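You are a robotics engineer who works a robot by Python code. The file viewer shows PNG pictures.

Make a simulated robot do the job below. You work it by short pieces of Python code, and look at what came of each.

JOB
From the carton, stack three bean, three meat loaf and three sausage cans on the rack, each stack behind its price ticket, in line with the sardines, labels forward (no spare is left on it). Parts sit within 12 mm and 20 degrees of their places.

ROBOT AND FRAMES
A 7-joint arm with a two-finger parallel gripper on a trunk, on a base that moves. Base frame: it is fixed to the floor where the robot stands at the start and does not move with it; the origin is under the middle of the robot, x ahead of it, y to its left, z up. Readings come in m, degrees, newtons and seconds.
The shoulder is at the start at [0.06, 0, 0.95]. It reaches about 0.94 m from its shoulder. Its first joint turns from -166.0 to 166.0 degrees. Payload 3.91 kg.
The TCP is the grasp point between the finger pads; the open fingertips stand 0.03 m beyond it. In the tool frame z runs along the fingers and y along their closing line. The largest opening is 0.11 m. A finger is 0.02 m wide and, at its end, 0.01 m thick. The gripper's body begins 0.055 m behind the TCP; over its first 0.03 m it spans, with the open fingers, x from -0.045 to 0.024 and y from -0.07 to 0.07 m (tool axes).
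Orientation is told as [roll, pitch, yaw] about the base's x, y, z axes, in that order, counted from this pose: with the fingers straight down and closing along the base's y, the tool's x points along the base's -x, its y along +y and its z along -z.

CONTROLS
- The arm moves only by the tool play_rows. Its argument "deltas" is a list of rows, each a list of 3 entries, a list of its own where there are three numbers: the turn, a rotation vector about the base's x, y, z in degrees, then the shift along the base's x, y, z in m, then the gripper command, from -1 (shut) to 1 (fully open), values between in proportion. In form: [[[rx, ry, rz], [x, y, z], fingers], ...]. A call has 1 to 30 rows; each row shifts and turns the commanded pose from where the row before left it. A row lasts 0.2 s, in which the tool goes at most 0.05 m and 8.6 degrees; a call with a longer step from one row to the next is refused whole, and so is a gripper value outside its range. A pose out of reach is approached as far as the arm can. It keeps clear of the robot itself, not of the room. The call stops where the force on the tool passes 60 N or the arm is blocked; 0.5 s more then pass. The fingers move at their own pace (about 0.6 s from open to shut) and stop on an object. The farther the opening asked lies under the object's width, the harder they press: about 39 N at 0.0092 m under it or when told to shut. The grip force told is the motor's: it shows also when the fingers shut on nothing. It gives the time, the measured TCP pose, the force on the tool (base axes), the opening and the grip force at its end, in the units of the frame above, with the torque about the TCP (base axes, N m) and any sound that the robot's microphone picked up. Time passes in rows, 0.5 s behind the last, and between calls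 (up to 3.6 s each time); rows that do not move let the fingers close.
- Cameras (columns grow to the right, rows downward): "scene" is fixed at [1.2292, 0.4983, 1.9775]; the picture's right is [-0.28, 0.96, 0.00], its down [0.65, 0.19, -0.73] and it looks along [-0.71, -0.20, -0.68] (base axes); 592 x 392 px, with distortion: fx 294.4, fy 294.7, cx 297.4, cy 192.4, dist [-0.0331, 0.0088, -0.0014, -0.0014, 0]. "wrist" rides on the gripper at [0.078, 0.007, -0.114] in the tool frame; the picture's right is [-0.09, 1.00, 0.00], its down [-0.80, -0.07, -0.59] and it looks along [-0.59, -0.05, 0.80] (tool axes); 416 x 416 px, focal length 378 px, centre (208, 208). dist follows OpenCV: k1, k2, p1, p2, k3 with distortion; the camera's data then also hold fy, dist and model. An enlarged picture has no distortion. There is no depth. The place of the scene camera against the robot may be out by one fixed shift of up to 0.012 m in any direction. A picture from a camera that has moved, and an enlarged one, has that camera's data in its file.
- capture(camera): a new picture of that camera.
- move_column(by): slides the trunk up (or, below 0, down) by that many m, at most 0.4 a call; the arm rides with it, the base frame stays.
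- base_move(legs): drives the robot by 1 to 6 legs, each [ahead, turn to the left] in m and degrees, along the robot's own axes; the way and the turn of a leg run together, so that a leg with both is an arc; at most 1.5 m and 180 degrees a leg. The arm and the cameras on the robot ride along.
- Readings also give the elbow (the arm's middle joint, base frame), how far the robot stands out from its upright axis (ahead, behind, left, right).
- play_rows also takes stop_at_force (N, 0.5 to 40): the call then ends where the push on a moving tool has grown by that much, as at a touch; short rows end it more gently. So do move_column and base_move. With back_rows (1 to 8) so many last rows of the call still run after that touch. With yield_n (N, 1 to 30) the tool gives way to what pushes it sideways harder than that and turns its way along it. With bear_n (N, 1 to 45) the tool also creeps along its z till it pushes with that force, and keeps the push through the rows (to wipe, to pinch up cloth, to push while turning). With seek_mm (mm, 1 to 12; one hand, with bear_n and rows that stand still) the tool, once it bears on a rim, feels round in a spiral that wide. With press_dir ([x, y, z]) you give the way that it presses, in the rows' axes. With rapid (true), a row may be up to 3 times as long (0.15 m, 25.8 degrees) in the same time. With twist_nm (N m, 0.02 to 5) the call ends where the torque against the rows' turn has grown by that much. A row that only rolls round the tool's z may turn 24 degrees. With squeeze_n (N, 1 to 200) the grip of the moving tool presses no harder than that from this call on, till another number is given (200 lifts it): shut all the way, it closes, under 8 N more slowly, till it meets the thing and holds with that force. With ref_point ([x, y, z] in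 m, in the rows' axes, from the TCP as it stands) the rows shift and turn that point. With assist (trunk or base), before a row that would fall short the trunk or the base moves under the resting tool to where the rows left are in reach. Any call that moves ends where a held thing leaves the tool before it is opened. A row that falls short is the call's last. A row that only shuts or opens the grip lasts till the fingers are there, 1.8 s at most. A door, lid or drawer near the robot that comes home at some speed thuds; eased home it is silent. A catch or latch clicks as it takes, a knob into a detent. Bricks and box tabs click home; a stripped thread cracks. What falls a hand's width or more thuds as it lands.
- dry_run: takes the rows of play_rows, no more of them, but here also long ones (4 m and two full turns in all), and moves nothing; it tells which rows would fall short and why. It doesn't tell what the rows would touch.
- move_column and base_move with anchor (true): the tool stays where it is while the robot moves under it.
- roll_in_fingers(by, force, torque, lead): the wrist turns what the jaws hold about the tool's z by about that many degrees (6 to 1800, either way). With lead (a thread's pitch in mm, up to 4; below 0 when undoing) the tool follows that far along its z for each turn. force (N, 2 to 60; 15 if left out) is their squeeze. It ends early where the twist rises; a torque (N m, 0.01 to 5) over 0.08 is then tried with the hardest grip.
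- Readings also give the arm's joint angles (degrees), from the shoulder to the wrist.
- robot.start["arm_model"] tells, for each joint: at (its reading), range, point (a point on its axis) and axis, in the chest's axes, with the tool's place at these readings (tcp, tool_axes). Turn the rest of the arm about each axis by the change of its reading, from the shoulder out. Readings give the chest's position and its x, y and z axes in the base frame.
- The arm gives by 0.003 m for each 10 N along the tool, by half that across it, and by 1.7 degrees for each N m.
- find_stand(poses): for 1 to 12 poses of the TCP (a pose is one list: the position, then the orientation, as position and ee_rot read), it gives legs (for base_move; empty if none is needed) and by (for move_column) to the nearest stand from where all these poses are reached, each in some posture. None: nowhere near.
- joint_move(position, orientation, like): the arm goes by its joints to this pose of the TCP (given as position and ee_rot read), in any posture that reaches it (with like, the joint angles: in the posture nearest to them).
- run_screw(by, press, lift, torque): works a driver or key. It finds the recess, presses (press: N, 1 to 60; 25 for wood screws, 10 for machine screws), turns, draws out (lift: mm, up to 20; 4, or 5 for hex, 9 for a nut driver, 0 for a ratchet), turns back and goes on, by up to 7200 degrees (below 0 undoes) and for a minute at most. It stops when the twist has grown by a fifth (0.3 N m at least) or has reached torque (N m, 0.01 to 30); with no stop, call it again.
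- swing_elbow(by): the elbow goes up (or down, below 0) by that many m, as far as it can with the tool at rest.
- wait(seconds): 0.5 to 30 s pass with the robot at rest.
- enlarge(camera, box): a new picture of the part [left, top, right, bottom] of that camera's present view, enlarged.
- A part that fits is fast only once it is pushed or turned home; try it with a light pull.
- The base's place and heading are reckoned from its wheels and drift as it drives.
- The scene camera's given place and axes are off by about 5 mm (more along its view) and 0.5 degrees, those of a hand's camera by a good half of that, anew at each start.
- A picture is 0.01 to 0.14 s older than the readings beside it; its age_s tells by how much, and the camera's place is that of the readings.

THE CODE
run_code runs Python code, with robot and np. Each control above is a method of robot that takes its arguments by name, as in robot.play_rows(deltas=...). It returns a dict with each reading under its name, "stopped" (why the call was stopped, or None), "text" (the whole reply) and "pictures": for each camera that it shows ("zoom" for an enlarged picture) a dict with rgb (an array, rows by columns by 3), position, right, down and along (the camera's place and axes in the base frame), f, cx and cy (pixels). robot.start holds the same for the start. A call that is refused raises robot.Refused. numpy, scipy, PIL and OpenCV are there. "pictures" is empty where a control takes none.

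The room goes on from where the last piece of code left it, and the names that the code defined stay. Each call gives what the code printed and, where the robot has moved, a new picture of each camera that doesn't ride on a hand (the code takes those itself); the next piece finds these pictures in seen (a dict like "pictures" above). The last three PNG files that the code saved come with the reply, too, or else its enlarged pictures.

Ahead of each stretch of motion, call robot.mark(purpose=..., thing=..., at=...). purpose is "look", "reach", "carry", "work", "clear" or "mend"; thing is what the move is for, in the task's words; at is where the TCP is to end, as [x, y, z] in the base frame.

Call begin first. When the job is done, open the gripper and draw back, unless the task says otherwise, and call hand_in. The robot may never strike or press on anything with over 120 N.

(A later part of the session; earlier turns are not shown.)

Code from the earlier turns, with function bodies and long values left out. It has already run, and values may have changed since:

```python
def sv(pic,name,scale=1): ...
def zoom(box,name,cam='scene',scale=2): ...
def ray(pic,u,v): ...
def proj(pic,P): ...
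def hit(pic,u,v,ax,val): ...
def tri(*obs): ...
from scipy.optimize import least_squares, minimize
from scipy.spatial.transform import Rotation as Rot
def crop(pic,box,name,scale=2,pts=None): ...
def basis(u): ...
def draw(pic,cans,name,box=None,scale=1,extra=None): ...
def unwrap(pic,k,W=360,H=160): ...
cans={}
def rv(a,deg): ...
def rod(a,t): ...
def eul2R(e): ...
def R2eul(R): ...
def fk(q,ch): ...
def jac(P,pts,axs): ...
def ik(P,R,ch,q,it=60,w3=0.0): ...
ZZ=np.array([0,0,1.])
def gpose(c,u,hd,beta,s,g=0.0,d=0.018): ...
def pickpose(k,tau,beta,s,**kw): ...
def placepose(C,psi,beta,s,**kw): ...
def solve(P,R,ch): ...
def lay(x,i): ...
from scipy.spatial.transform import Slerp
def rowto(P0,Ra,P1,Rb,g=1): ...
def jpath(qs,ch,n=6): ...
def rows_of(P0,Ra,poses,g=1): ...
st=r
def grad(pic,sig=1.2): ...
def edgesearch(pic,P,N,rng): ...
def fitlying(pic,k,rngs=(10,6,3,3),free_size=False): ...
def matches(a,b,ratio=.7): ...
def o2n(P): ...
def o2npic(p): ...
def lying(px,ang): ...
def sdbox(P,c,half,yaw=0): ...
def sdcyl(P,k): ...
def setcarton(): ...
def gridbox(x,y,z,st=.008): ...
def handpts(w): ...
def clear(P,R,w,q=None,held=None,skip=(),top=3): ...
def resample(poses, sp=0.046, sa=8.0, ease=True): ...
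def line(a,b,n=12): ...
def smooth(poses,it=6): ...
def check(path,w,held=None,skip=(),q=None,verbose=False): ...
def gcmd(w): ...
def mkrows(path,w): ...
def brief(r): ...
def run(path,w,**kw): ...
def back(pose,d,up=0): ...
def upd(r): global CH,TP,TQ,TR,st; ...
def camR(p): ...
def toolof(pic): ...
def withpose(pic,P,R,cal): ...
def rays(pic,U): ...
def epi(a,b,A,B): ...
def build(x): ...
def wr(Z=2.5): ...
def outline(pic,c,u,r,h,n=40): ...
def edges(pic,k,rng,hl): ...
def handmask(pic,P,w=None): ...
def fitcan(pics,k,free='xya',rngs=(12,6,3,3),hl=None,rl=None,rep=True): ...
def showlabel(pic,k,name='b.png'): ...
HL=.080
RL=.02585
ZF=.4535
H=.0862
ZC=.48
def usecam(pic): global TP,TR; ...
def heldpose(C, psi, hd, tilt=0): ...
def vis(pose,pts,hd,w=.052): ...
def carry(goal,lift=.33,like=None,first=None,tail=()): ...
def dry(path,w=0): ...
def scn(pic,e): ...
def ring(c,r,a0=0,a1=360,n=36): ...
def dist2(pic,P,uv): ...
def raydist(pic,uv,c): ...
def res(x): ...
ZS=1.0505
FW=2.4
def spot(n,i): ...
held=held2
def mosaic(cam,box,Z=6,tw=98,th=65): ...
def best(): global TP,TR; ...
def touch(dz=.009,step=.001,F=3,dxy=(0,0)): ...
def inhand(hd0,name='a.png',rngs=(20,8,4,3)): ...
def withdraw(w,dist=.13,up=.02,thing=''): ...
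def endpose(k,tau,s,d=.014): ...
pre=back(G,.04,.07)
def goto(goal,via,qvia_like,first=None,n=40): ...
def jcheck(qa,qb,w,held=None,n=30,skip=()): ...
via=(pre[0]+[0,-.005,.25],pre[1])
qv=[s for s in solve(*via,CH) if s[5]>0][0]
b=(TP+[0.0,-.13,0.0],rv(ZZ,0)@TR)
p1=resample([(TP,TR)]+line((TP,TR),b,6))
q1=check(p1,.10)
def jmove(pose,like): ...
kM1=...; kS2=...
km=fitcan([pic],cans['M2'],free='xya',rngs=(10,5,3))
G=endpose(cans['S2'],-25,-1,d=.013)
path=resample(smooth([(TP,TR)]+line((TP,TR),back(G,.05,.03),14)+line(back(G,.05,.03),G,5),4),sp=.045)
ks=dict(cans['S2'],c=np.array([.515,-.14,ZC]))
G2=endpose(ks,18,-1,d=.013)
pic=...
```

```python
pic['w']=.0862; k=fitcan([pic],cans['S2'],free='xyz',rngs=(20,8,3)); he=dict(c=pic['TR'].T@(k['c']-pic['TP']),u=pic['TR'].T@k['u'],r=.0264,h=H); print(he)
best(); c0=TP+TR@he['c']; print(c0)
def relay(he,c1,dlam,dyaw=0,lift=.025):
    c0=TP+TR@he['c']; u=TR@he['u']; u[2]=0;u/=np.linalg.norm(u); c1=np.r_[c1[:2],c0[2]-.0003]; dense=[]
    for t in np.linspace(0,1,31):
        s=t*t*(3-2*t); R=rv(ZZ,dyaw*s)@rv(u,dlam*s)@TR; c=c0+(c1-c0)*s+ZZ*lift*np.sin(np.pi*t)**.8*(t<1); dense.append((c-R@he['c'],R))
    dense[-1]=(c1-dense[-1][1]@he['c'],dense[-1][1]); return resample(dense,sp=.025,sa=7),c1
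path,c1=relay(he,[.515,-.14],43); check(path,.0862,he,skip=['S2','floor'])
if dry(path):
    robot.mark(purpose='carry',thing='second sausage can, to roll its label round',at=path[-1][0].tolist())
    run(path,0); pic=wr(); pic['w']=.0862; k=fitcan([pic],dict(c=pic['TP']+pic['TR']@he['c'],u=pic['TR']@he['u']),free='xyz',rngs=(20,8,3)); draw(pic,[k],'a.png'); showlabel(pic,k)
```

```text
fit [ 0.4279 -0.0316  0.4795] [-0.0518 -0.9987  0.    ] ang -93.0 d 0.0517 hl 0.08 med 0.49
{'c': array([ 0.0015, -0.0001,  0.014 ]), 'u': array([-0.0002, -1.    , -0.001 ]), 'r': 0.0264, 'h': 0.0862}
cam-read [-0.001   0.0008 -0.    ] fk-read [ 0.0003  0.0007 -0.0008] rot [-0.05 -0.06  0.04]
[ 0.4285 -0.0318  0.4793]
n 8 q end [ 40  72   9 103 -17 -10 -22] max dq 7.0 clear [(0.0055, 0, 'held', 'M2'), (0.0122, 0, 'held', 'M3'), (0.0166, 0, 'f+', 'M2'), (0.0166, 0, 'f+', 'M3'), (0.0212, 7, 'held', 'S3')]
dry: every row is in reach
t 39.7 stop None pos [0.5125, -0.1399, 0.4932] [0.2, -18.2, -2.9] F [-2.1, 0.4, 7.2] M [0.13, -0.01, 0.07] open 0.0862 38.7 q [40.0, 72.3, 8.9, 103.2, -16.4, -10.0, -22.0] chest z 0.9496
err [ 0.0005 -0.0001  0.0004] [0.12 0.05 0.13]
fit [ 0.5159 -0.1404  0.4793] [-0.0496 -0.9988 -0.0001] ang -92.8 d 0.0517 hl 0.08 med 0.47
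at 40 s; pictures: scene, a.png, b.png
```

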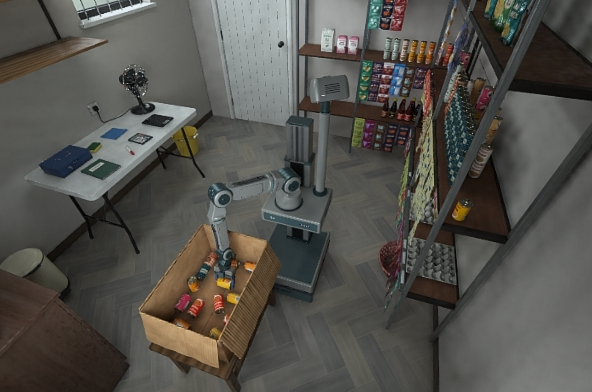

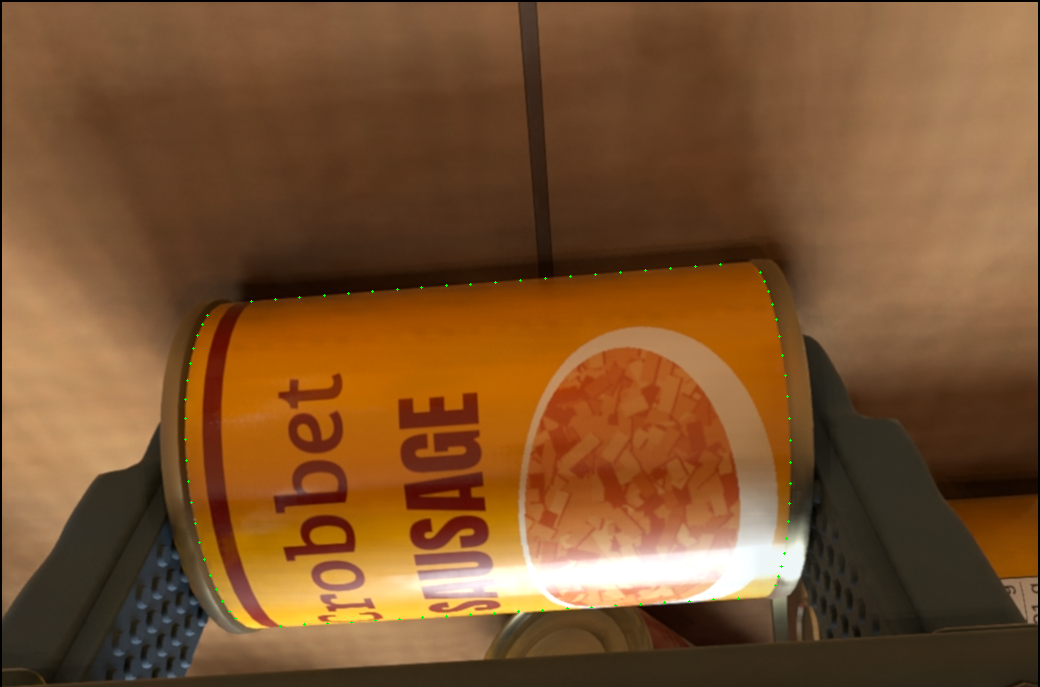

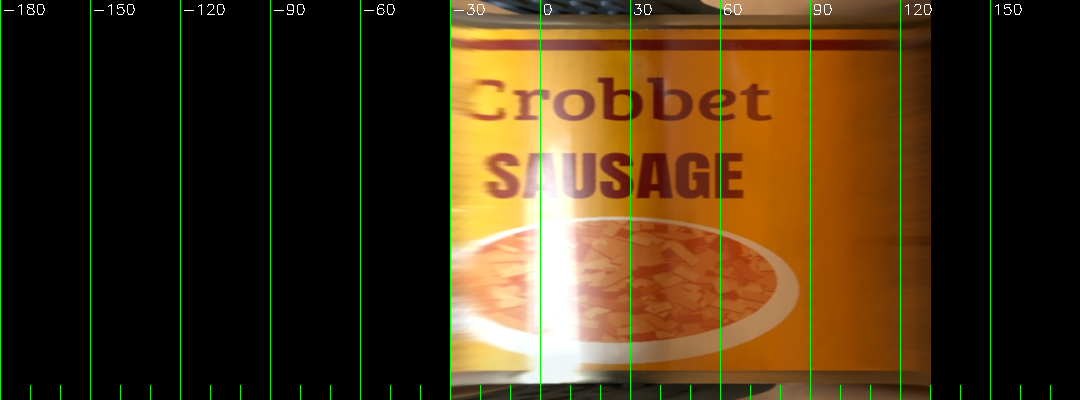

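```python
cans['S2']=dict(k,r=.0264,h=H); ZC=.4795; best()
G=pickpose(cans['S2'],-3,14,-1,g=.003,d=.017); pre=back(G,.03,.035)
a=(TP,TR); up=(TP-TR[:,2]*.03+ZZ*.028,TR)
path=resample(smooth([a]+line(a,up,6)+line(up,pre,16),2),sp=.03,sa=8.3); w=[.10]*3+list(np.linspace(.10,.078,len(path)-3))
check(path,w,verbose=True); print(clear(*G,.075,skip=['S2']))
if dry(path+[G],.1):
    robot.mark(purpose='reach',thing='second sausage can',at=G[0].tolist())
    run([a]+path,[.10]+w); pic=wr(); pic['w']=st['opening']; k=fitcan([pic],cans['S2'],free='xya',rngs=(25,10,4,3)); draw(pic,[k],'a.png'); showlabel(pic,k)
```

```text
cam-read [ 0.0004 -0.0003 -0.0002] fk-read [-0.0005 -0.0001 -0.0003] rot [-0.12  0.04 -0.  ]
0 [ 0.51 -0.14  0.51] [ 40  70   9 105 -17 -10 -22] 0.0 [(0.0067, 'f-', 'S2'), (0.0071, 'f+', 'S2')]
1 [ 0.505 -0.14   0.538] [ 41  66  10 109 -17  -9 -21] 0.0 [(0.0072, 'f-', 'S2'), (0.0076, 'f+', 'S2')]
2 [ 0.504 -0.141  0.55 ] [ 40  64   9 109 -13  -5 -17] 0.0 [(0.0162, 'f+', 'S2'), (0.0166, 'f-', 'S2')]
3 [ 0.506 -0.142  0.551] [ 39  63   8 108  -8  -2 -13] 0.0 [(0.0178, 'f+', 'S2'), (0.0182, 'f-', 'S2')]
4 [ 0.507 -0.143  0.552] [ 37  63   7 106  -4   1  -9] 0.0 [(0.0191, 'f-', 'S2'), (0.0195, 'f+', 'S2')]
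5 [ 0.508 -0.145  0.553] [ 36  63   6 105   1   5  -5] 0.0 [(0.0201, 'f-', 'S2'), (0.022, 'f+', 'S2')]
6 [ 0.509 -0.146  0.554] [ 35  63   5 103   5   9   0] 0.0 [(0.0215, 'f-', 'S2'), (0.0249, 'f+', 'S2')]
7 [ 0.51  -0.147  0.555] [ 34  64   3 101   8  13   4] 0.0 [(0.0237, 'f-', 'S2'), (0.0279, 'f+', 'S2')]
8 [ 0.511 -0.148  0.555] [32 64  2 99 12 17  9] 0.0 [(0.0264, 'f-', 'S2'), (0.0306, 'f+', 'S2')]
9 [ 0.513 -0.15   0.556] [31 64  0 97 15 21 14] 0.0 [(0.0292, 'f-', 'S2'), (0.0331, 'f+', 'S2')]
10 [ 0.514 -0.151  0.557] [31 65 -1 95 18 25 19] 0.0 [(0.0318, 'f-', 'S2'), (0.0353, 'f+', 'S2')]
11 [ 0.515 -0.152  0.558] [30 66 -3 93 20 29 24] 0.0 [(0.0342, 'f-', 'S2'), (0.0371, 'f+', 'S2')]
12 [ 0.516 -0.153  0.559] [30 67 -4 91 23 33 30] 0.0 [(0.0361, 'f-', 'S2'), (0.0371, 'f+', 'S2')]
13 [ 0.517 -0.154  0.559] [30 67 -5 89 24 36 34] 0.0 [(0.036, 'f+', 'S2'), (0.0372, 'f-', 'S2')]
14 [ 0.518 -0.155  0.56 ] [30 67 -5 88 25 37 37] 0.0 [(0.0351, 'f+', 'S2'), (0.0374, 'f-', 'S2')]
n 15 q end [30 67 -5 88 25 37 37] max dq 6.0 clear [(0.0067, 0, 'f-', 'S2'), (0.0071, 0, 'f+', 'S2'), (0.0194, 1, 'cam', 'wall-x'), (0.0246, 0, 'f-', 'floor'), (0.0375, 5, 'f+', 'S3')]
[(0.0083, 'f+', 'floor'), (0.0127, 'f-', 'floor'), (0.028, 'f+', 'B2')]
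dry: every row is in reach
t 44.6 stop None pos [0.5179, -0.1535, 0.558] [-3.2, 14.1, -93.9] F [0.7, 0.3, -0.7] M [0.02, -0.02, -0.02] open 0.0781 0.1 q [29.4, 67.6, -5.5, 88.5, 26.1, 37.2, 35.8] chest z 0.9494
err [ 0.0004  0.0013 -0.0018] [ 0.12  0.1  -0.28]
fit [ 0.5154 -0.1402  0.4793] [-0.0488 -0.9988 -0.0001] ang -92.8 d 0.0517 hl 0.08 med 0.84
at 45 s; pictures: scene, a.png, b.png
```

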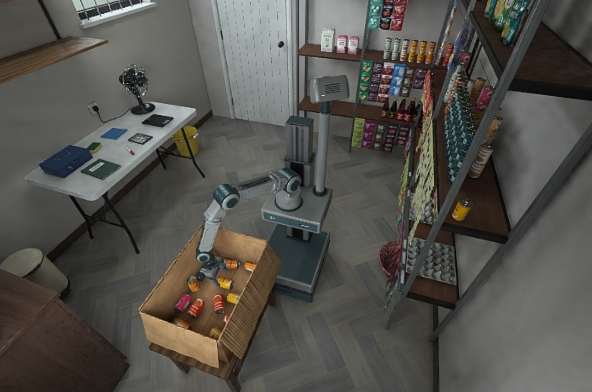

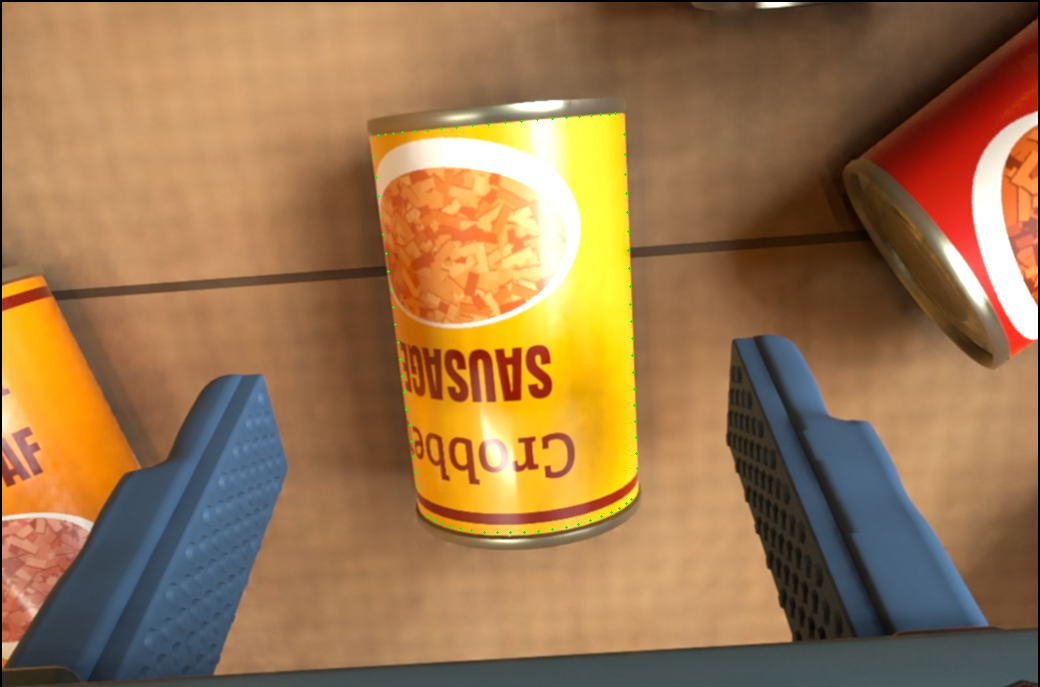

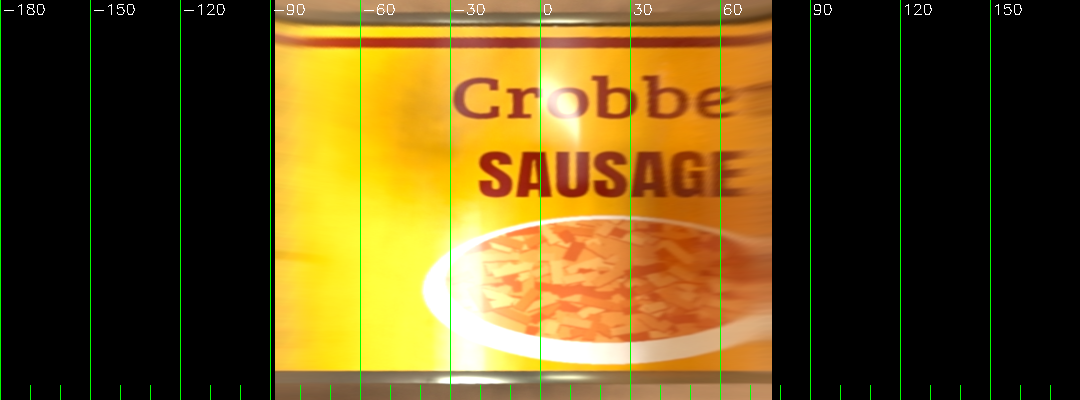

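```python
def nominal(G,k): return dict(c=G[1].T@(k['c']-G[0]),u=G[1].T@k['u'],r=.0264,h=H)
def pick(n,G,thing,w=.075,top=None,ap=(.035,.004),first=.07):
    global held
    a=(TP,TR); m=back(G,*ap)
    down=resample(smooth([a]+(line(a,m,10) if np.linalg.norm(m[0]-TP)>.02 else [])+line(m,G,5),4),sp=.042)
    held=nominal(G,cans[n]); ww=w if np.ndim(w) else list(np.linspace(st['opening'],w,3))[1:]+[w]*(len(down)-2); q=check(down,ww,skip=[n])
    u1=(G[0]+ZZ*first,G[1]); up=resample(smooth([G]+line(G,u1,4)+line(u1,top,12),4),sp=.046); check(up,.052,held,skip=[n,'floor'],q=q)
    if not dry(down+up,.07): return
    robot.mark(purpose='reach',thing=thing,at=G[0].tolist()); r=run(down+[G],list(ww)+[0])
    if r['stopped'] or not .049<r['opening']<.054: print('CHECK GRIP'); return
    best(); robot.mark(purpose='carry',thing=thing,at=top[0].tolist()); run(up,0); return True
cans['S2']=dict(k,r=.0264,h=H); usecam(pic)
G=pickpose(cans['S2'],-3,14,-1,g=.003,d=.017)
if pick('S2',G,'second sausage can',top=(G[0]+[.03,.08,.33],G[1])):
    del cans['S2']; pic,k,held=inhand(held)
    def showrel(pic,k,name='b.png'):
        # label angle counted from the hand's side
        u=k['u']; h=-pic['TR'][:,2]; h=h-u*(h@u); h/=np.linalg.norm(h); Rm=np.stack([np.cross(h,u),h,u],1); Rz=np.stack([[-1.,0,0],[0,-1.,0],[0,0,1.]],1); Q=Rz@Rm.T
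        p=dict(pic); p['position']=Q@(pic['position']-k['c'])
        for a in ('right','down','along'): p[a]=Q@pic[a]
        showlabel(p,dict(c=np.zeros(3),u=ZZ),name)
    showrel(pic,k)
```

```text
reading-cam [ 0.0002  0.     -0.001 ]
n 2 q end [30 76 -4 84 26 34 35] max dq 4.0 clear [(0.0083, 1, 'f+', 'floor'), (0.0127, 1, 'f-', 'floor'), (0.0283, 1, 'f+', 'B2'), (0.0486, 1, 'f+', 'S3'), (0.0516, 0, 'j6', 'wall-y')]
n 9 q end [ 20  34  -5 100  17  56  55] max dq 6.0 clear [(0.0245, 0, 'held', 'S3'), (0.0399, 0, 'f+', 'B2'), (0.0477, 0, 'held', 'B2'), (0.0492, 0, 'f+', 'S3'), (0.0637, 1, 'j6', 'wall-y')]
dry: every row is in reach
t 46.3 stop None pos [0.5168, -0.1479, 0.4919] [-3.2, 13.6, -93.3] F [-0.2, -0.4, 0.7] M [0.03, 0.01, 0.02] open 0.0518 39.5 q [29.6, 76.3, -4.4, 82.9, 26.7, 33.6, 34.9] chest z 0.9494
err [ 0.0009 -0.0005 -0.0038] [-0.38  0.13  0.27]
cam-read [-0.0001  0.0003  0.0001] fk-read [ 0.0002  0.0001 -0.0007] rot [ 0.05 -0.1  -0.05]
t 48.5 stop None pos [0.5429, -0.0655, 0.828] [-3.3, 14.2, -93.8] F [-0.2, 0.3, -2.1] M [-0.01, -0.01, -0.03] open 0.0518 39.3 q [15.4, 34.2, -11.1, 100.8, 21.3, 56.5, 51.7] chest z 0.9493
err [-0.003   0.0019  0.0023] [ 0.23  0.19 -0.2 ]
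fit [ 0.543  -0.0569  0.817 ] [-0.0508 -0.9987 -0.0091] ang -92.9 d 0.0517 hl 0.08 med 0.03
in hand [ 0.0045 -0.0001  0.013 ] [-0.9721  0.0012 -0.2348] beta 13.6
at 49 s; pictures: scene, a.png, b.png
```

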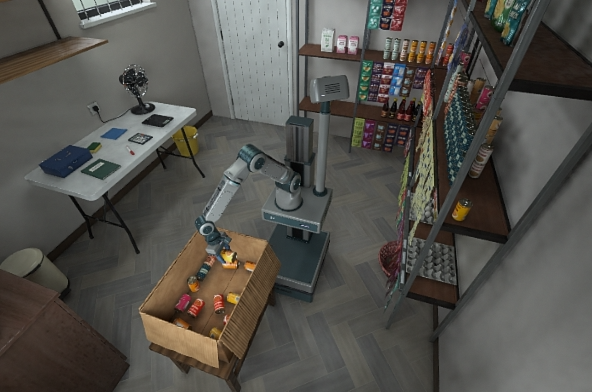

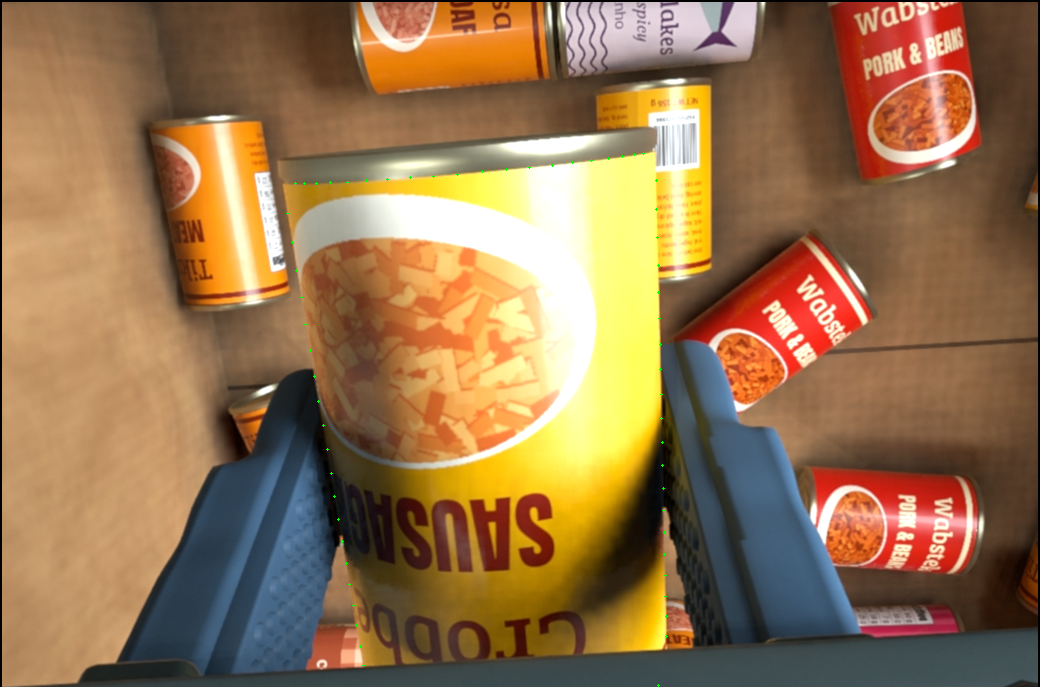

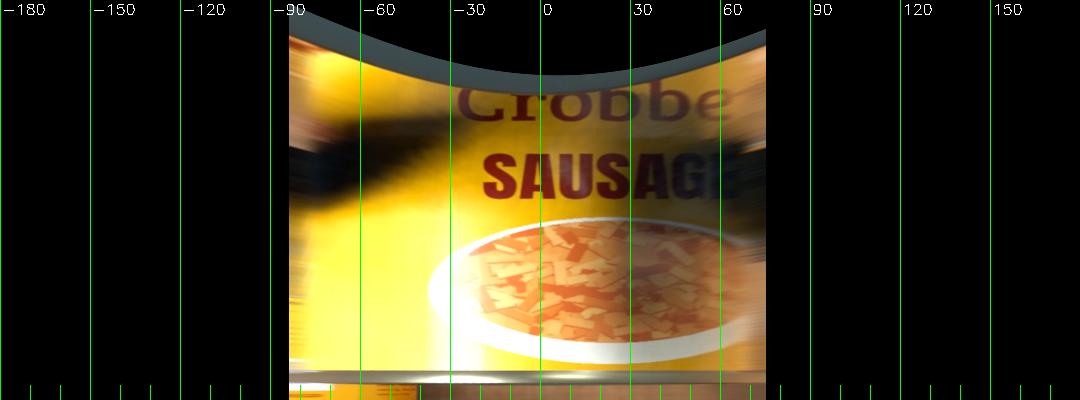

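```python
CP=G[0]+[.03,.08,.33]+np.array([-.002,-.001,.0032]); CR=G[1].copy()
def usecmd():
    global TP,TR
    TP,TR=CP.copy(),CR.copy()
def run(path,w,**kw):
    global CP,CR
    rows=mkrows(path,w)
    for i in range(0,len(rows),30):
        r=robot.play_rows(deltas=rows[i:i+30],**kw); upd(r); brief(r)
        for a,b,_ in rows[i:i+30]: CP=CP+np.array(b); CR=Rot.from_rotvec(np.radians(a)).as_matrix()@CR
        if r['stopped']: print(r['text']); CP,CR=TP.copy(),TR.copy(); break
    print('err',(TP-path[-1][0]).round(4),np.degrees(Rot.from_matrix(TR@path[-1][1].T).as_rotvec()).round(2),'to cmd',(TP-CP).round(4))
    return r
def jmove(pose,like):
    global CP,CR
    r=robot.joint_move(position=[float(x) for x in pose[0]],orientation=[float(x) for x in R2eul(pose[1])],like=[float(x) for x in like]); upd(r); brief(r)
    CP,CR=pose[0].copy(),pose[1].copy(); print('err',(TP-pose[0]).round(4)); return r
def carrypath(C,psi,held,hover=.006,like=(0,20,0),so=(-.03,-.24,.035),blend=.35,tilt=4):
    a=(TP,TR); h=np.array([np.sin(np.radians(psi)),np.cos(np.radians(psi)),0]); C=np.array(C)
    W=heldpose(C+so,psi*.7,held,tilt); W2=heldpose(C-h*.10+ZZ*.03,psi,held); W3=heldpose(C-h*.012+ZZ*.02,psi,held); E=heldpose(C+ZZ*hover,psi,held)
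    S=solve(*W,CH); qg=min(S,key=lambda q:np.abs(q[4:]-np.array(like)).sum())
    J=jpath([ik(*a,CH,TQ)[0],qg],CH,40); L=line(a,W,40); J[-1]=W
    dense=[a]+[(j[0]*(1-blend)+l[0]*blend,j[1]) for j,l in zip(J,L)]+line(W,W2,7)
    dense=smooth(dense+line(W2,W3,5),8)+line(W3,E,2)
    path=resample(smooth(dense,1),sp=.0488,sa=8.4); return path,E
usecmd(); C=cans['pS0']['c']+ZZ*H; print(C)
path,E=carrypath(C,24+FW,held); check(path,.052,held,verbose=True); dry(path)
```

```text
[0.2479 0.9356 1.18  ]
0 [ 0.547 -0.049  0.837] [ 14  32 -10 102  18  55  52] 0.0 [(0.0831, 'held', 'wall+y'), (0.1134, 'f+', 'wall+y')]
1 [ 0.552 -0.017  0.851] [ 10  29  -8 105  13  51  53] 0.0 [(0.075, 'held', 'wall+y'), (0.0997, 'f+', 'wall+y')]
2 [0.557 0.016 0.866] [  5  25  -7 107   8  49  54] 0.0 [(0.0796, 'held', 'wall+y'), (0.0995, 'f+', 'wall+y')]
3 [0.56  0.051 0.881] [  1  22  -5 109   4  46  56] 0.0 [(0.092, 'held', 'wall+y'), (0.1103, 'f-', 'wall+y')]
4 [0.563 0.087 0.897] [ -3  19  -4 111  -1  44  58] 0.0 [(0.1103, 'held', 'wall+y'), (0.1239, 'f-', 'wall+y')]
5 [0.563 0.124 0.914] [ -8  16  -2 112  -6  42  60] 0.0 [(0.1358, 'held', 'wall+y'), (0.1412, 'f-', 'wall+y')]
6 [0.562 0.162 0.931] [-12  13  -1 114 -11  40  62] 0.0 [(0.1653, 'held', 'wall+y'), (0.1658, 'f-', 'wall+y')]
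7 [0.559 0.202 0.949] [-17  11   0 115 -15  38  64] 0.0 [(0.1961, 'f-', 'wall+y'), (0.1986, 'held', 'wall+y')]
8 [0.553 0.243 0.967] [-21   9   2 115 -20  36  66] 0.0 [(0.231, 'f-', 'wall+y'), (0.2342, 'held', 'wall+y')]
9 [0.545 0.284 0.986] [-26   7   3 116 -25  35  68] 0.0 [(0.2692, 'f-', 'wall+y'), (0.2721, 'held', 'wall+y')]
10 [0.533 0.325 1.005] [-30   5   5 116 -29  34  69] 0.0 [(0.3037, 'upper', 'wall-x'), (0.306, 'upper', 'wall+y')]
11 [0.519 0.367 1.025] [-34   4   6 115 -33  32  71] 0.0 [(0.3054, 'upper', 'wall-x'), (0.3078, 'upper', 'wall+y')]
12 [0.501 0.407 1.045] [-38   2   7 115 -38  31  72] 0.0 [(0.3068, 'upper', 'wall-x'), (0.3092, 'upper', 'wall+y')]
13 [0.481 0.446 1.064] [-42   1   8 114 -42  30  73] 0.0 [(0.3079, 'upper', 'wall-x'), (0.3104, 'upper', 'wall+y')]
14 [0.457 0.483 1.084] [-46   1   9 114 -45  28  73] 0.0 [(0.3089, 'upper', 'wall-x'), (0.3113, 'upper', 'wall+y')]
15 [0.431 0.519 1.104] [-50   0  10 113 -49  26  74] 0.0 [(0.2976, 'body', 'post'), (0.2994, 'f+', 'post')]
16 [0.402 0.552 1.123] [-54   0  10 111 -52  24  74] 0.0 [(0.2568, 'f+', 'post'), (0.2632, 'f+', 'shelf')]
17 [0.371 0.584 1.142] [-58  -1  11 110 -55  22  73] 0.0 [(0.2164, 'f+', 'post'), (0.2305, 'held', 'post')]
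18 [0.337 0.612 1.162] [-62  -1  11 109 -58  20  73] 0.0 [(0.1835, 'f+', 'post'), (0.1941, 'held', 'post')]
19 [0.301 0.638 1.181] [-65  -1  11 107 -61  17  72] 0.0 [(0.1598, 'f+', 'post'), (0.1658, 'held', 'post')]
20 [0.264 0.663 1.199] [-69   0  11 105 -64  14  71] 0.0 [(0.1429, 'held', 'post'), (0.1451, 'f+', 'post')]
21 [0.231 0.695 1.214] [-73   2  11 102 -70  14  75] 0.0 [(0.1231, 'held', 'post'), (0.134, 'f-', 'post')]
22 [0.212 0.738 1.22 ] [-77   8  11  95 -78  17  81] 0.0 [(0.0979, 'held', 'post'), (0.0991, 'f-', 'post')]
23 [0.205 0.786 1.219] [-81  16  10  86 -81  21  83] 0.0 [(0.0646, 'f-', 'post'), (0.0737, 'held', 'post')]
24 [0.207 0.834 1.216] [-84  24   9  76 -79  25  81] 0.0 [(0.0452, 'f-', 'post'), (0.0537, 'held', 'pS0')]
25 [0.221 0.88  1.212] [-84  32   9  63 -73  26  73] 0.0 [(0.0242, 'held', 'pS0'), (0.0381, 'f-', 'post')]
26 [0.236 0.912 1.206] [-83  39  11  52 -68  27  64] 0.0 [(0.0185, 'held', 'pS0'), (0.0314, 'body', 'post')]
27 [0.243 0.925 1.193] [-83  42  10  49 -66  27  62] 0.0 [(0.006, 'held', 'pS0'), (0.0255, 'body', 'post')]
n 28 q end [-83  42  10  49 -66  27  62] max dq 13.0 clear [(0.006, 27, 'held', 'pS0'), (0.0255, 27, 'body', 'post'), (0.0346, 26, 'f-', 'post'), (0.0399, 27, 'f-', 'pS0'), (0.0493, 25, 'held', 'post')]
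dry: every row is in reach
at 49 s; pictures: scene
```

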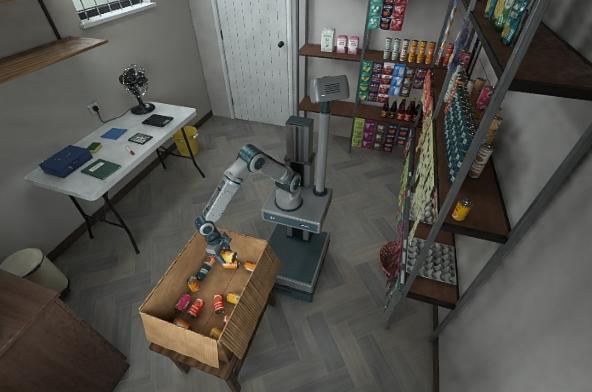

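```python
def resample(poses,sp=.046,sa=8.0,soft=False):
    Ps=np.array([p for p,_ in poses]);Rs=Rot.from_matrix(np.array([r for _,r in poses]))
    d=np.maximum(np.linalg.norm(np.diff(Ps,axis=0),axis=1)/sp,np.degrees((Rs[1:]*Rs[:-1].inv()).magnitude())/sa)+1e-9
    s=np.r_[0,np.cumsum(d)]; L=s[-1]; n=3
    while True:
        w=np.ones(n); w[0]=.65
        if soft and n>=5: w[-3:]=[.65,.35,.15]
        else: w[-2:]=[.75,.35]
        if w.sum()>=L: break
        n+=1
    t=np.minimum(np.cumsum(w)/w.sum()*L,L); sl=Slerp(s,Rs)
    return [(np.array([np.interp(x,s,Ps[:,i]) for i in range(3)]),sl(x).as_matrix()) for x in t]
def carrypath(C,psi,held,hover=.007,like=(0,20,0),so=(-.03,-.24,.035),blend=.35,tilt=4):
    a=(TP,TR); h=np.array([np.sin(np.radians(psi)),np.cos(np.radians(psi)),0]); C=np.array(C)
    W=heldpose(C+so,psi*.7,held,tilt); W2=heldpose(C-h*.10+ZZ*.03,psi,held); W3=heldpose(C-h*.012+ZZ*.02,psi,held); E=heldpose(C+ZZ*hover,psi,held)
    S=solve(*W,CH); qg=min(S,key=lambda q:np.abs(q[4:]-np.array(like)).sum())
    J=jpath([ik(*a,CH,TQ)[0],qg],CH,40); L=line(a,W,40); J[-1]=W
    dense=[a]+[(j[0]*(1-blend)+l[0]*blend,j[1]) for j,l in zip(J,L)]+line(W,W2,7)
    dense=smooth(dense+line(W2,W3,5),8)+line(W3,E,2)
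    return resample(smooth(dense,1),sp=.0488,sa=8.4,soft=True),E
path,E=carrypath(C,24+FW,held); check(path,.052,held)
if dry(path):
    robot.mark(purpose='carry',thing='second sausage can',at=(E[0]-ZZ*.007).tolist())
    run(path,0); pic,k,hd=inhand(held); best(); print('over',TP+TR@held['c']-C,TR@held['u'])
    lo=dict(cans['pS0'],c=cans['pS0']['c']); draw(pic,[k,dict(lo,r=RL,h=HL)],'a.png')
```

```text
n 29 q end [-83  42   9  49 -65  27  62] max dq 13.0 clear [(0.007, 28, 'held', 'pS0'), (0.0255, 28, 'body', 'post'), (0.0345, 26, 'f-', 'post'), (0.0409, 28, 'f-', 'pS0'), (0.0493, 25, 'held', 'post')]
dry: every row is in reach
t 55.2 stop None pos [0.2396, 0.9251, 1.1933] [0.5, -76.3, 63.1] F [-0.5, 0.4, -1.9] M [-0.01, 0.0, 0.03] open 0.0518 39.1 q [-74.9, 44.2, 29.9, 48.6, -83.0, 33.4, 66.1] chest z 0.9494
err [-0.003  -0.0002 -0.0012] [-0.09  0.1   0.  ] to cmd [-0.003  -0.0002 -0.0012]
fit [0.246  0.9383 1.1873] [-0.     -0.0054  1.    ] ang -90.3 d 0.0517 hl 0.08 med 0.05
in hand [ 0.0042 -0.0002  0.0134] [-0.9706  0.0004 -0.2408] beta 13.9
cam-read [0.0008 0.0025 0.0013] fk-read [0.0003 0.0011 0.0003] rot [ 0.05  0.02 -0.23]
over [-0.0025  0.0013  0.0065] [0.0015 0.0007 1.    ]
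at 55 s; pictures: scene, a.png
```

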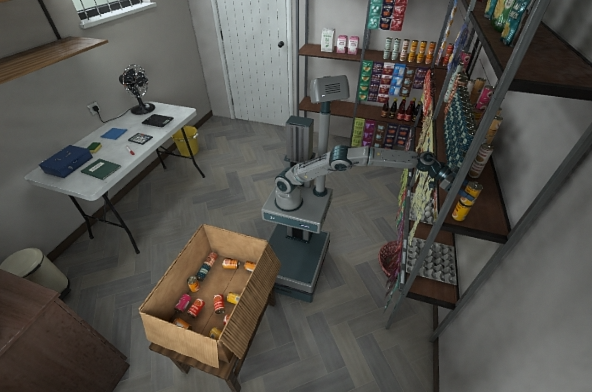

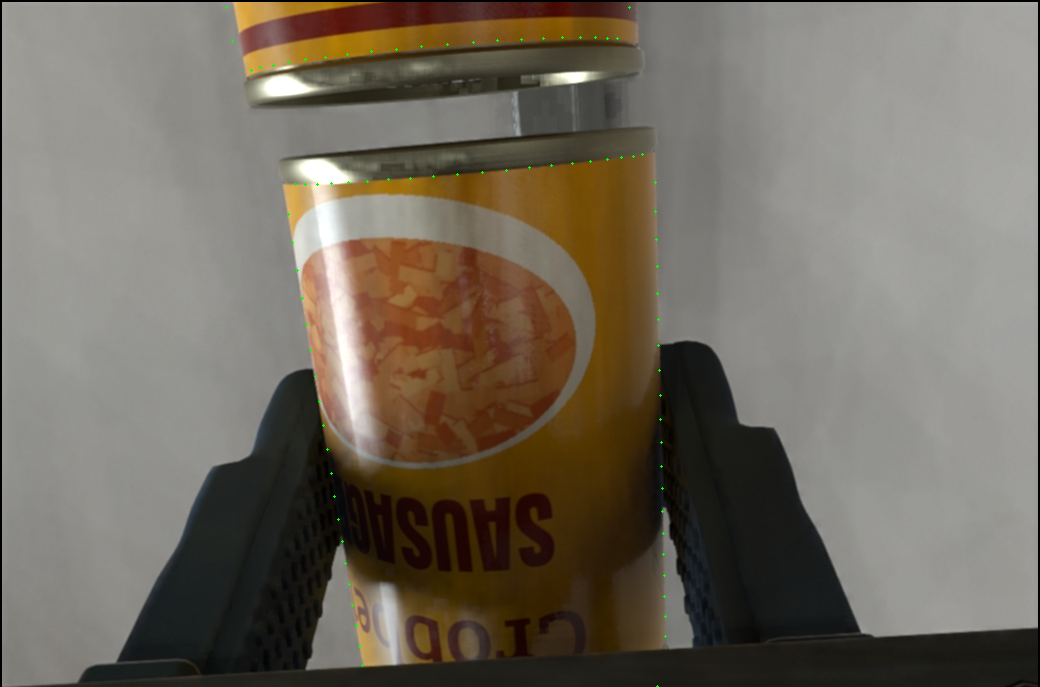

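```python
def fitlower(pic,c0,rngs=(16,6,3)):
    hs=.009; x=np.array(c0,float)
    for rng in rngs:
        mk=lambda x:dict(c=x+ZZ*(HL/2-hs/2),u=ZZ,r=RL)
        tg,n,w=edges(pic,mk(x),rng,hs); w[60:]=0
        s=least_squares(lambda x:((proj(pic,outline(pic,mk(x)['c'],ZZ,RL,hs)[0])-tg)*n).sum(1)*w,x,loss='cauchy',x_scale=.001); x=s.x
    print('lower',x,'n',(w[:20]>.3).sum(),(w[20:40]>.3).sum(),'res',np.abs(s.fun[w>.3]).mean().round(2)); return x
cl=fitlower(pic,cans['pS0']['c']); rel=(k['c']-k['u']*H/2)-(cl+ZZ*H/2); print('rel',rel)
def setdown(rel,F=2.5):
    global CP,CR
    gap=rel[2]; first=[-rel[0],-rel[1],-max(gap-.003,0)]
    rows=[[[0,0,0],[first[0]*f,first[1]*f,first[2]*g],-1] for f,g in ((.6,.4),(.4,.6))]+[[[0,0,0],[0,0,-.001],-1]]*8
    r=robot.play_rows(deltas=rows,stop_at_force=F); upd(r); brief(r); best(); CP,CR=TP.copy(),TR.copy(); return r
if np.abs(rel[:2]).max()<.006:
    setdown(rel); pic,k,hd=inhand(held); cl=fitlower(pic,cl); print('rel',(k['c']-k['u']*H/2)-(cl+ZZ*H/2))
```

```text
lower [0.2472 0.9364 1.0941] n 19 10 res 0.19
rel [-0.0012  0.0021  0.0071]
t 57.1 stop stopped in row 7: the force on the tool changed by as much as was asked; the commanded pose now lies on the row's line, as far along as the tool got pos [0.244, 0.9228, 1.1876] [0.5, -76.3, 62.9] F [0.4, 0.0, -1.3] M [-0.03, 0.0, 0.05] open 0.0518 38.6 q [-74.4, 43.3, 28.8, 51.1, -84.2, 32.4, 68.8] chest z 0.9493
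cam-read [-0.0009  0.0005 -0.0002] fk-read [ 0.0004 -0.0002 -0.0008] rot [ 0.02  0.03 -0.06]
fit [0.2486 0.934  1.1801] [ 0.0009 -0.0031  1.    ] ang -74.0 d 0.0517 hl 0.08 med 0.02
in hand [ 0.0042 -0.0002  0.0134] [-0.971   0.0006 -0.239 ] beta 13.8
lower [0.2467 0.9353 1.0934] n 20 20 res 0.14
rel [ 0.0019 -0.0012  0.0005]
at 57 s; pictures: scene, a.png
```

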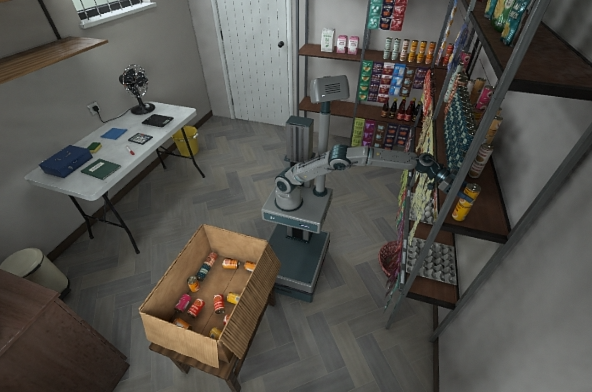

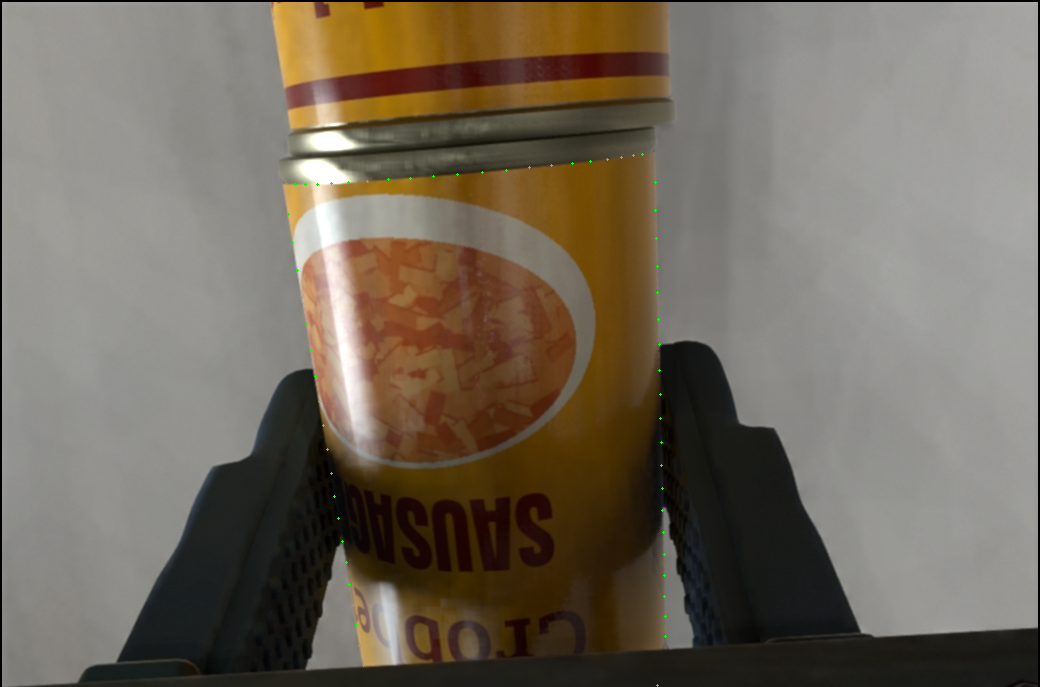

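```python
cans['pS1']=dict(c=k['c'].copy(),u=ZZ,r=.0264,h=H)
def withdraw(w,thing,dist=.09,end=(0,-.15,0.01),up=.012,w2=None,dR=None):
    a=(TP,TR); h=TR[:,2]*[1,1,0];h/=np.linalg.norm(h); b=(TP-h*dist+ZZ*up,TR); c=(b[0]+np.array(end),TR if dR is None else dR@TR)
    dense=smooth([a]+line(a,b,9)+line(b,c,10),5); m=(TP-h*.012,TR)
    path=[m]+resample([m]+dense[2:],sp=.046); ww=[w]*3+[w2 or w]*(len(path)-3); check(path,ww)
    robot.mark(purpose='clear',thing=thing,at=c[0].tolist())
    return run([a]+path,[w]+ww)
withdraw(.070,'second sausage can',w2=.075)
pic=wr(4); pic['w']=st['opening']; ks=[fitcan([pic],cans[n],free='xy',rngs=(15,6,3)) for n in ('pS0','pS1')]; draw(pic,ks,'a.png',scale=.7)
for tau,beta,g in [(-25,-5,.01),(-25,-8,.01),(-25,-10,.008),(-22,-8,.008),(-20,-6,.008),(-27,-10,.005)]:
    G=pickpose(cans['S4'],tau,beta,-1,g=g,d=.019); q=[s for s in solve(*G,CH) if abs(s[4])<100]; hd=nominal(G,cans['S4'])
    Pq=heldpose([.135,.905,ZS+H/2],-35,hd); q2=solve(*Pq,CH)
    print(tau,beta,g,q[0].round() if q else None,clear(*G,.07,q[0] if q else None,skip=['S4'],top=4),clear(*Pq,.075,q2[0]))
```

```text
n 8 q end [-85   2   5 106 -97  23 103] max dq 10.0 clear [(0.0081, 0, 'f+', 'pS1'), (0.009, 0, 'f-', 'pS1'), (0.0238, 0, 'f-', 'post'), (0.0296, 0, 'body', 'post'), (0.0412, 1, 'f+', 'pS0')]
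t 59.7 stop None pos [0.2034, 0.6889, 1.2082] [0.6, -76.5, 62.9] F [-0.4, 0.4, -0.9] M [-0.04, 0.01, -0.02] open 0.0749 0.3 q [-66.6, 2.0, 23.5, 106.2, -98.6, 23.2, 104.5] chest z 0.9494
err [ 0.0001 -0.0036 -0.0011] [ 0.17 -0.07  0.14] to cmd [ 0.0001 -0.0036 -0.0011]
fit [0.2508 0.9475 1.0938] [0. 0. 1.] ang 0.0 d 0.0517 hl 0.08 med 0.0
fit [0.2477 0.9321 1.1801] [0. 0. 1.] ang 0.0 d 0.0517 hl 0.08 med 0.89
-25 -5 0.01 [ 12.  87.   4.  54.  -0.  13. -89.] [(-0.0032, 'f+', 'floor'), (0.0037, 'j6', 'wall+y'), (0.0064, 'f+', 'B3'), (0.014, 'body', 'B3')] [(0.018, 'body', 'shelf'), (0.0288, 'neck', 'shelf'), (0.0314, 'f-', 'shelf')]
-25 -8 0.01 [  14.   87.    6.   54.    9.   14. -101.] [(-0.0037, 'f+', 'floor'), (0.0055, 'f+', 'B3'), (0.0124, 'body', 'B3'), (0.0163, 'j6', 'wall+y')] [(0.0117, 'body', 'shelf'), (0.0242, 'neck', 'shelf'), (0.0268, 'f-', 'shelf')]
-25 -10 0.008 [  15.   87.    7.   54.   16.   14. -109.] [(-0.0039, 'f+', 'floor'), (0.0041, 'f+', 'B3'), (0.0112, 'body', 'B3'), (0.0273, 'j6', 'wall+y')] [(0.0055, 'body', 'shelf'), (0.0204, 'neck', 'shelf'), (0.0219, 'f-', 'shelf')]
-22 -8 0.008 [  13.   88.    3.   51.   14.   20. -103.] [(-0.0017, 'f+', 'floor'), (0.0065, 'f+', 'B3'), (0.0166, 'body', 'B3'), (0.0212, 'j6', 'wall+y')] [(0.0098, 'body', 'shelf'), (0.0232, 'neck', 'shelf'), (0.0248, 'f-', 'shelf')]
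-20 -6 0.008 [ 11.  89.   1.  48.   9.  23. -96.] [(-0.0002, 'f+', 'floor'), (0.0082, 'f+', 'B3'), (0.0144, 'j6', 'wall+y'), (0.0206, 'body', 'B3')] [(0.014, 'body', 'shelf'), (0.0261, 'neck', 'shelf'), (0.0279, 'f-', 'shelf')]
-27 -10 0.005 [  17.   87.   10.   56.   10.   11. -106.] [(-0.0051, 'f+', 'floor'), (0.0014, 'f+', 'B3'), (0.0085, 'body', 'B3'), (0.028, 'j6', 'wall+y')] [(0.0031, 'body', 'shelf'), (0.0189, 'f-', 'shelf'), (0.0192, 'neck', 'shelf')]
at 60 s; pictures: scene, a.png
```

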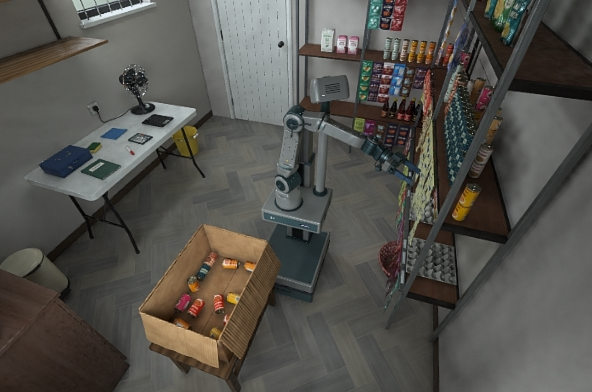

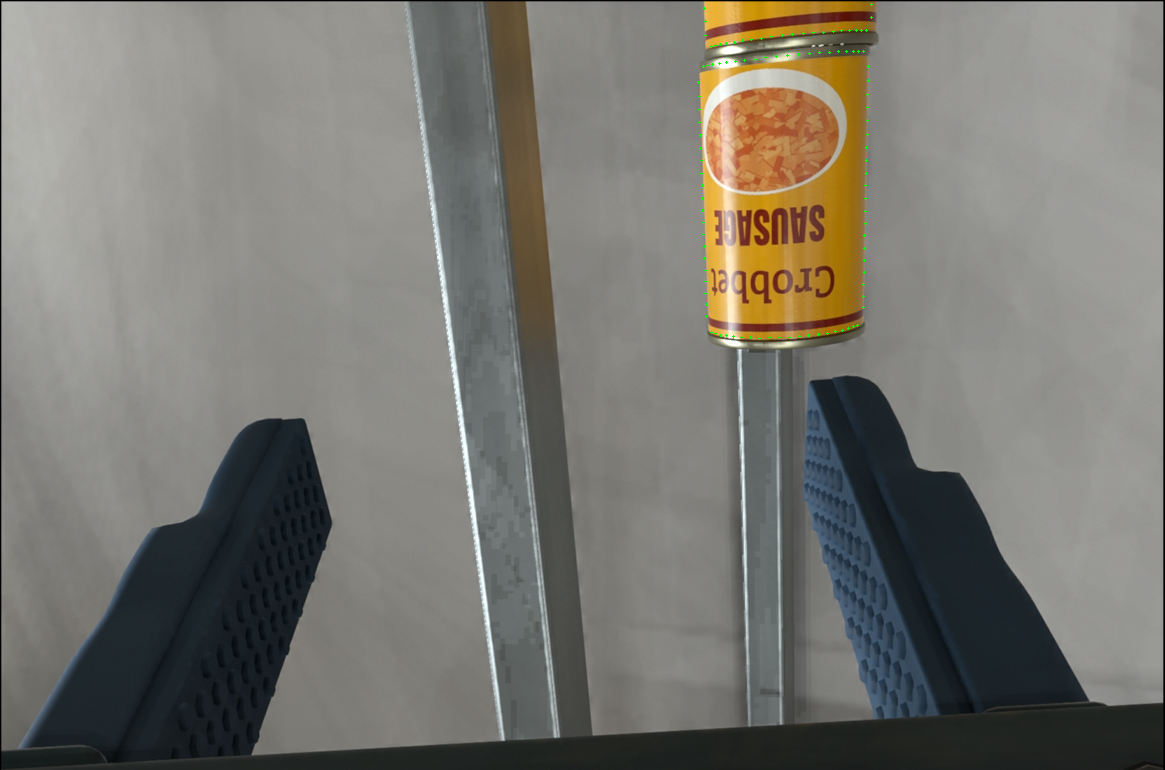

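```python
G=pickpose(cans['S4'],-18,-6,-1,g=.008,d=.018); via=(G[0]+[-.04,-.01,.33],G[1])
qv=[s for s in solve(*via,CH) if s[5]>0 and abs(s[4])<100][0]; print(qv.round()); jcheck(TQ,qv,.075)
robot.mark(purpose='reach',thing='third sausage can',at=G[0].tolist())
jmove(via,qv); pic=wr(4); pic['w']=st['opening']
k=fitcan([pic],cans['S4'],free='xya',rngs=(12,5,3)); k3=fitcan([pic],cans['B3'],free='xya',rngs=(12,5,3)); draw(pic,[k,k3],'a.png',scale=.7); showlabel(pic,k)
```

```text
[ 13.  47.   0.  76.   8.  39. -95.]
[(0.0673, 0.93, 'f+', 'wall+y'), (0.0975, 1.0, 'f-', 'wall+x'), (0.1001, 0.93, 'f-', 'wall+y'), (0.1154, 0.1, 'f+', 'post'), (0.1472, 0.03, 'f-', 'post')]
t 64.6 stop None pos [0.7516, -0.0479, 0.8273] [-18.0, -5.6, 74.4] F [0.0, -0.2, 0.2] M [0.04, 0.01, -0.05] open 0.0749 0.1 q [13.9, 47.1, 2.4, 76.0, 5.9, 38.9, -93.1] chest z 0.9487
err [ 0.0007 -0.0011  0.0003]
fit [ 0.7945 -0.044   0.48  ] [0.302  0.9533 0.    ] ang 72.4 d 0.0517 hl 0.08 med 0.0
fit [ 0.7018 -0.0133  0.48  ] [-0.1897  0.9818  0.    ] ang 100.9 d 0.0517 hl 0.08 med 0.0
at 65 s; pictures: scene, a.png, b.png
```

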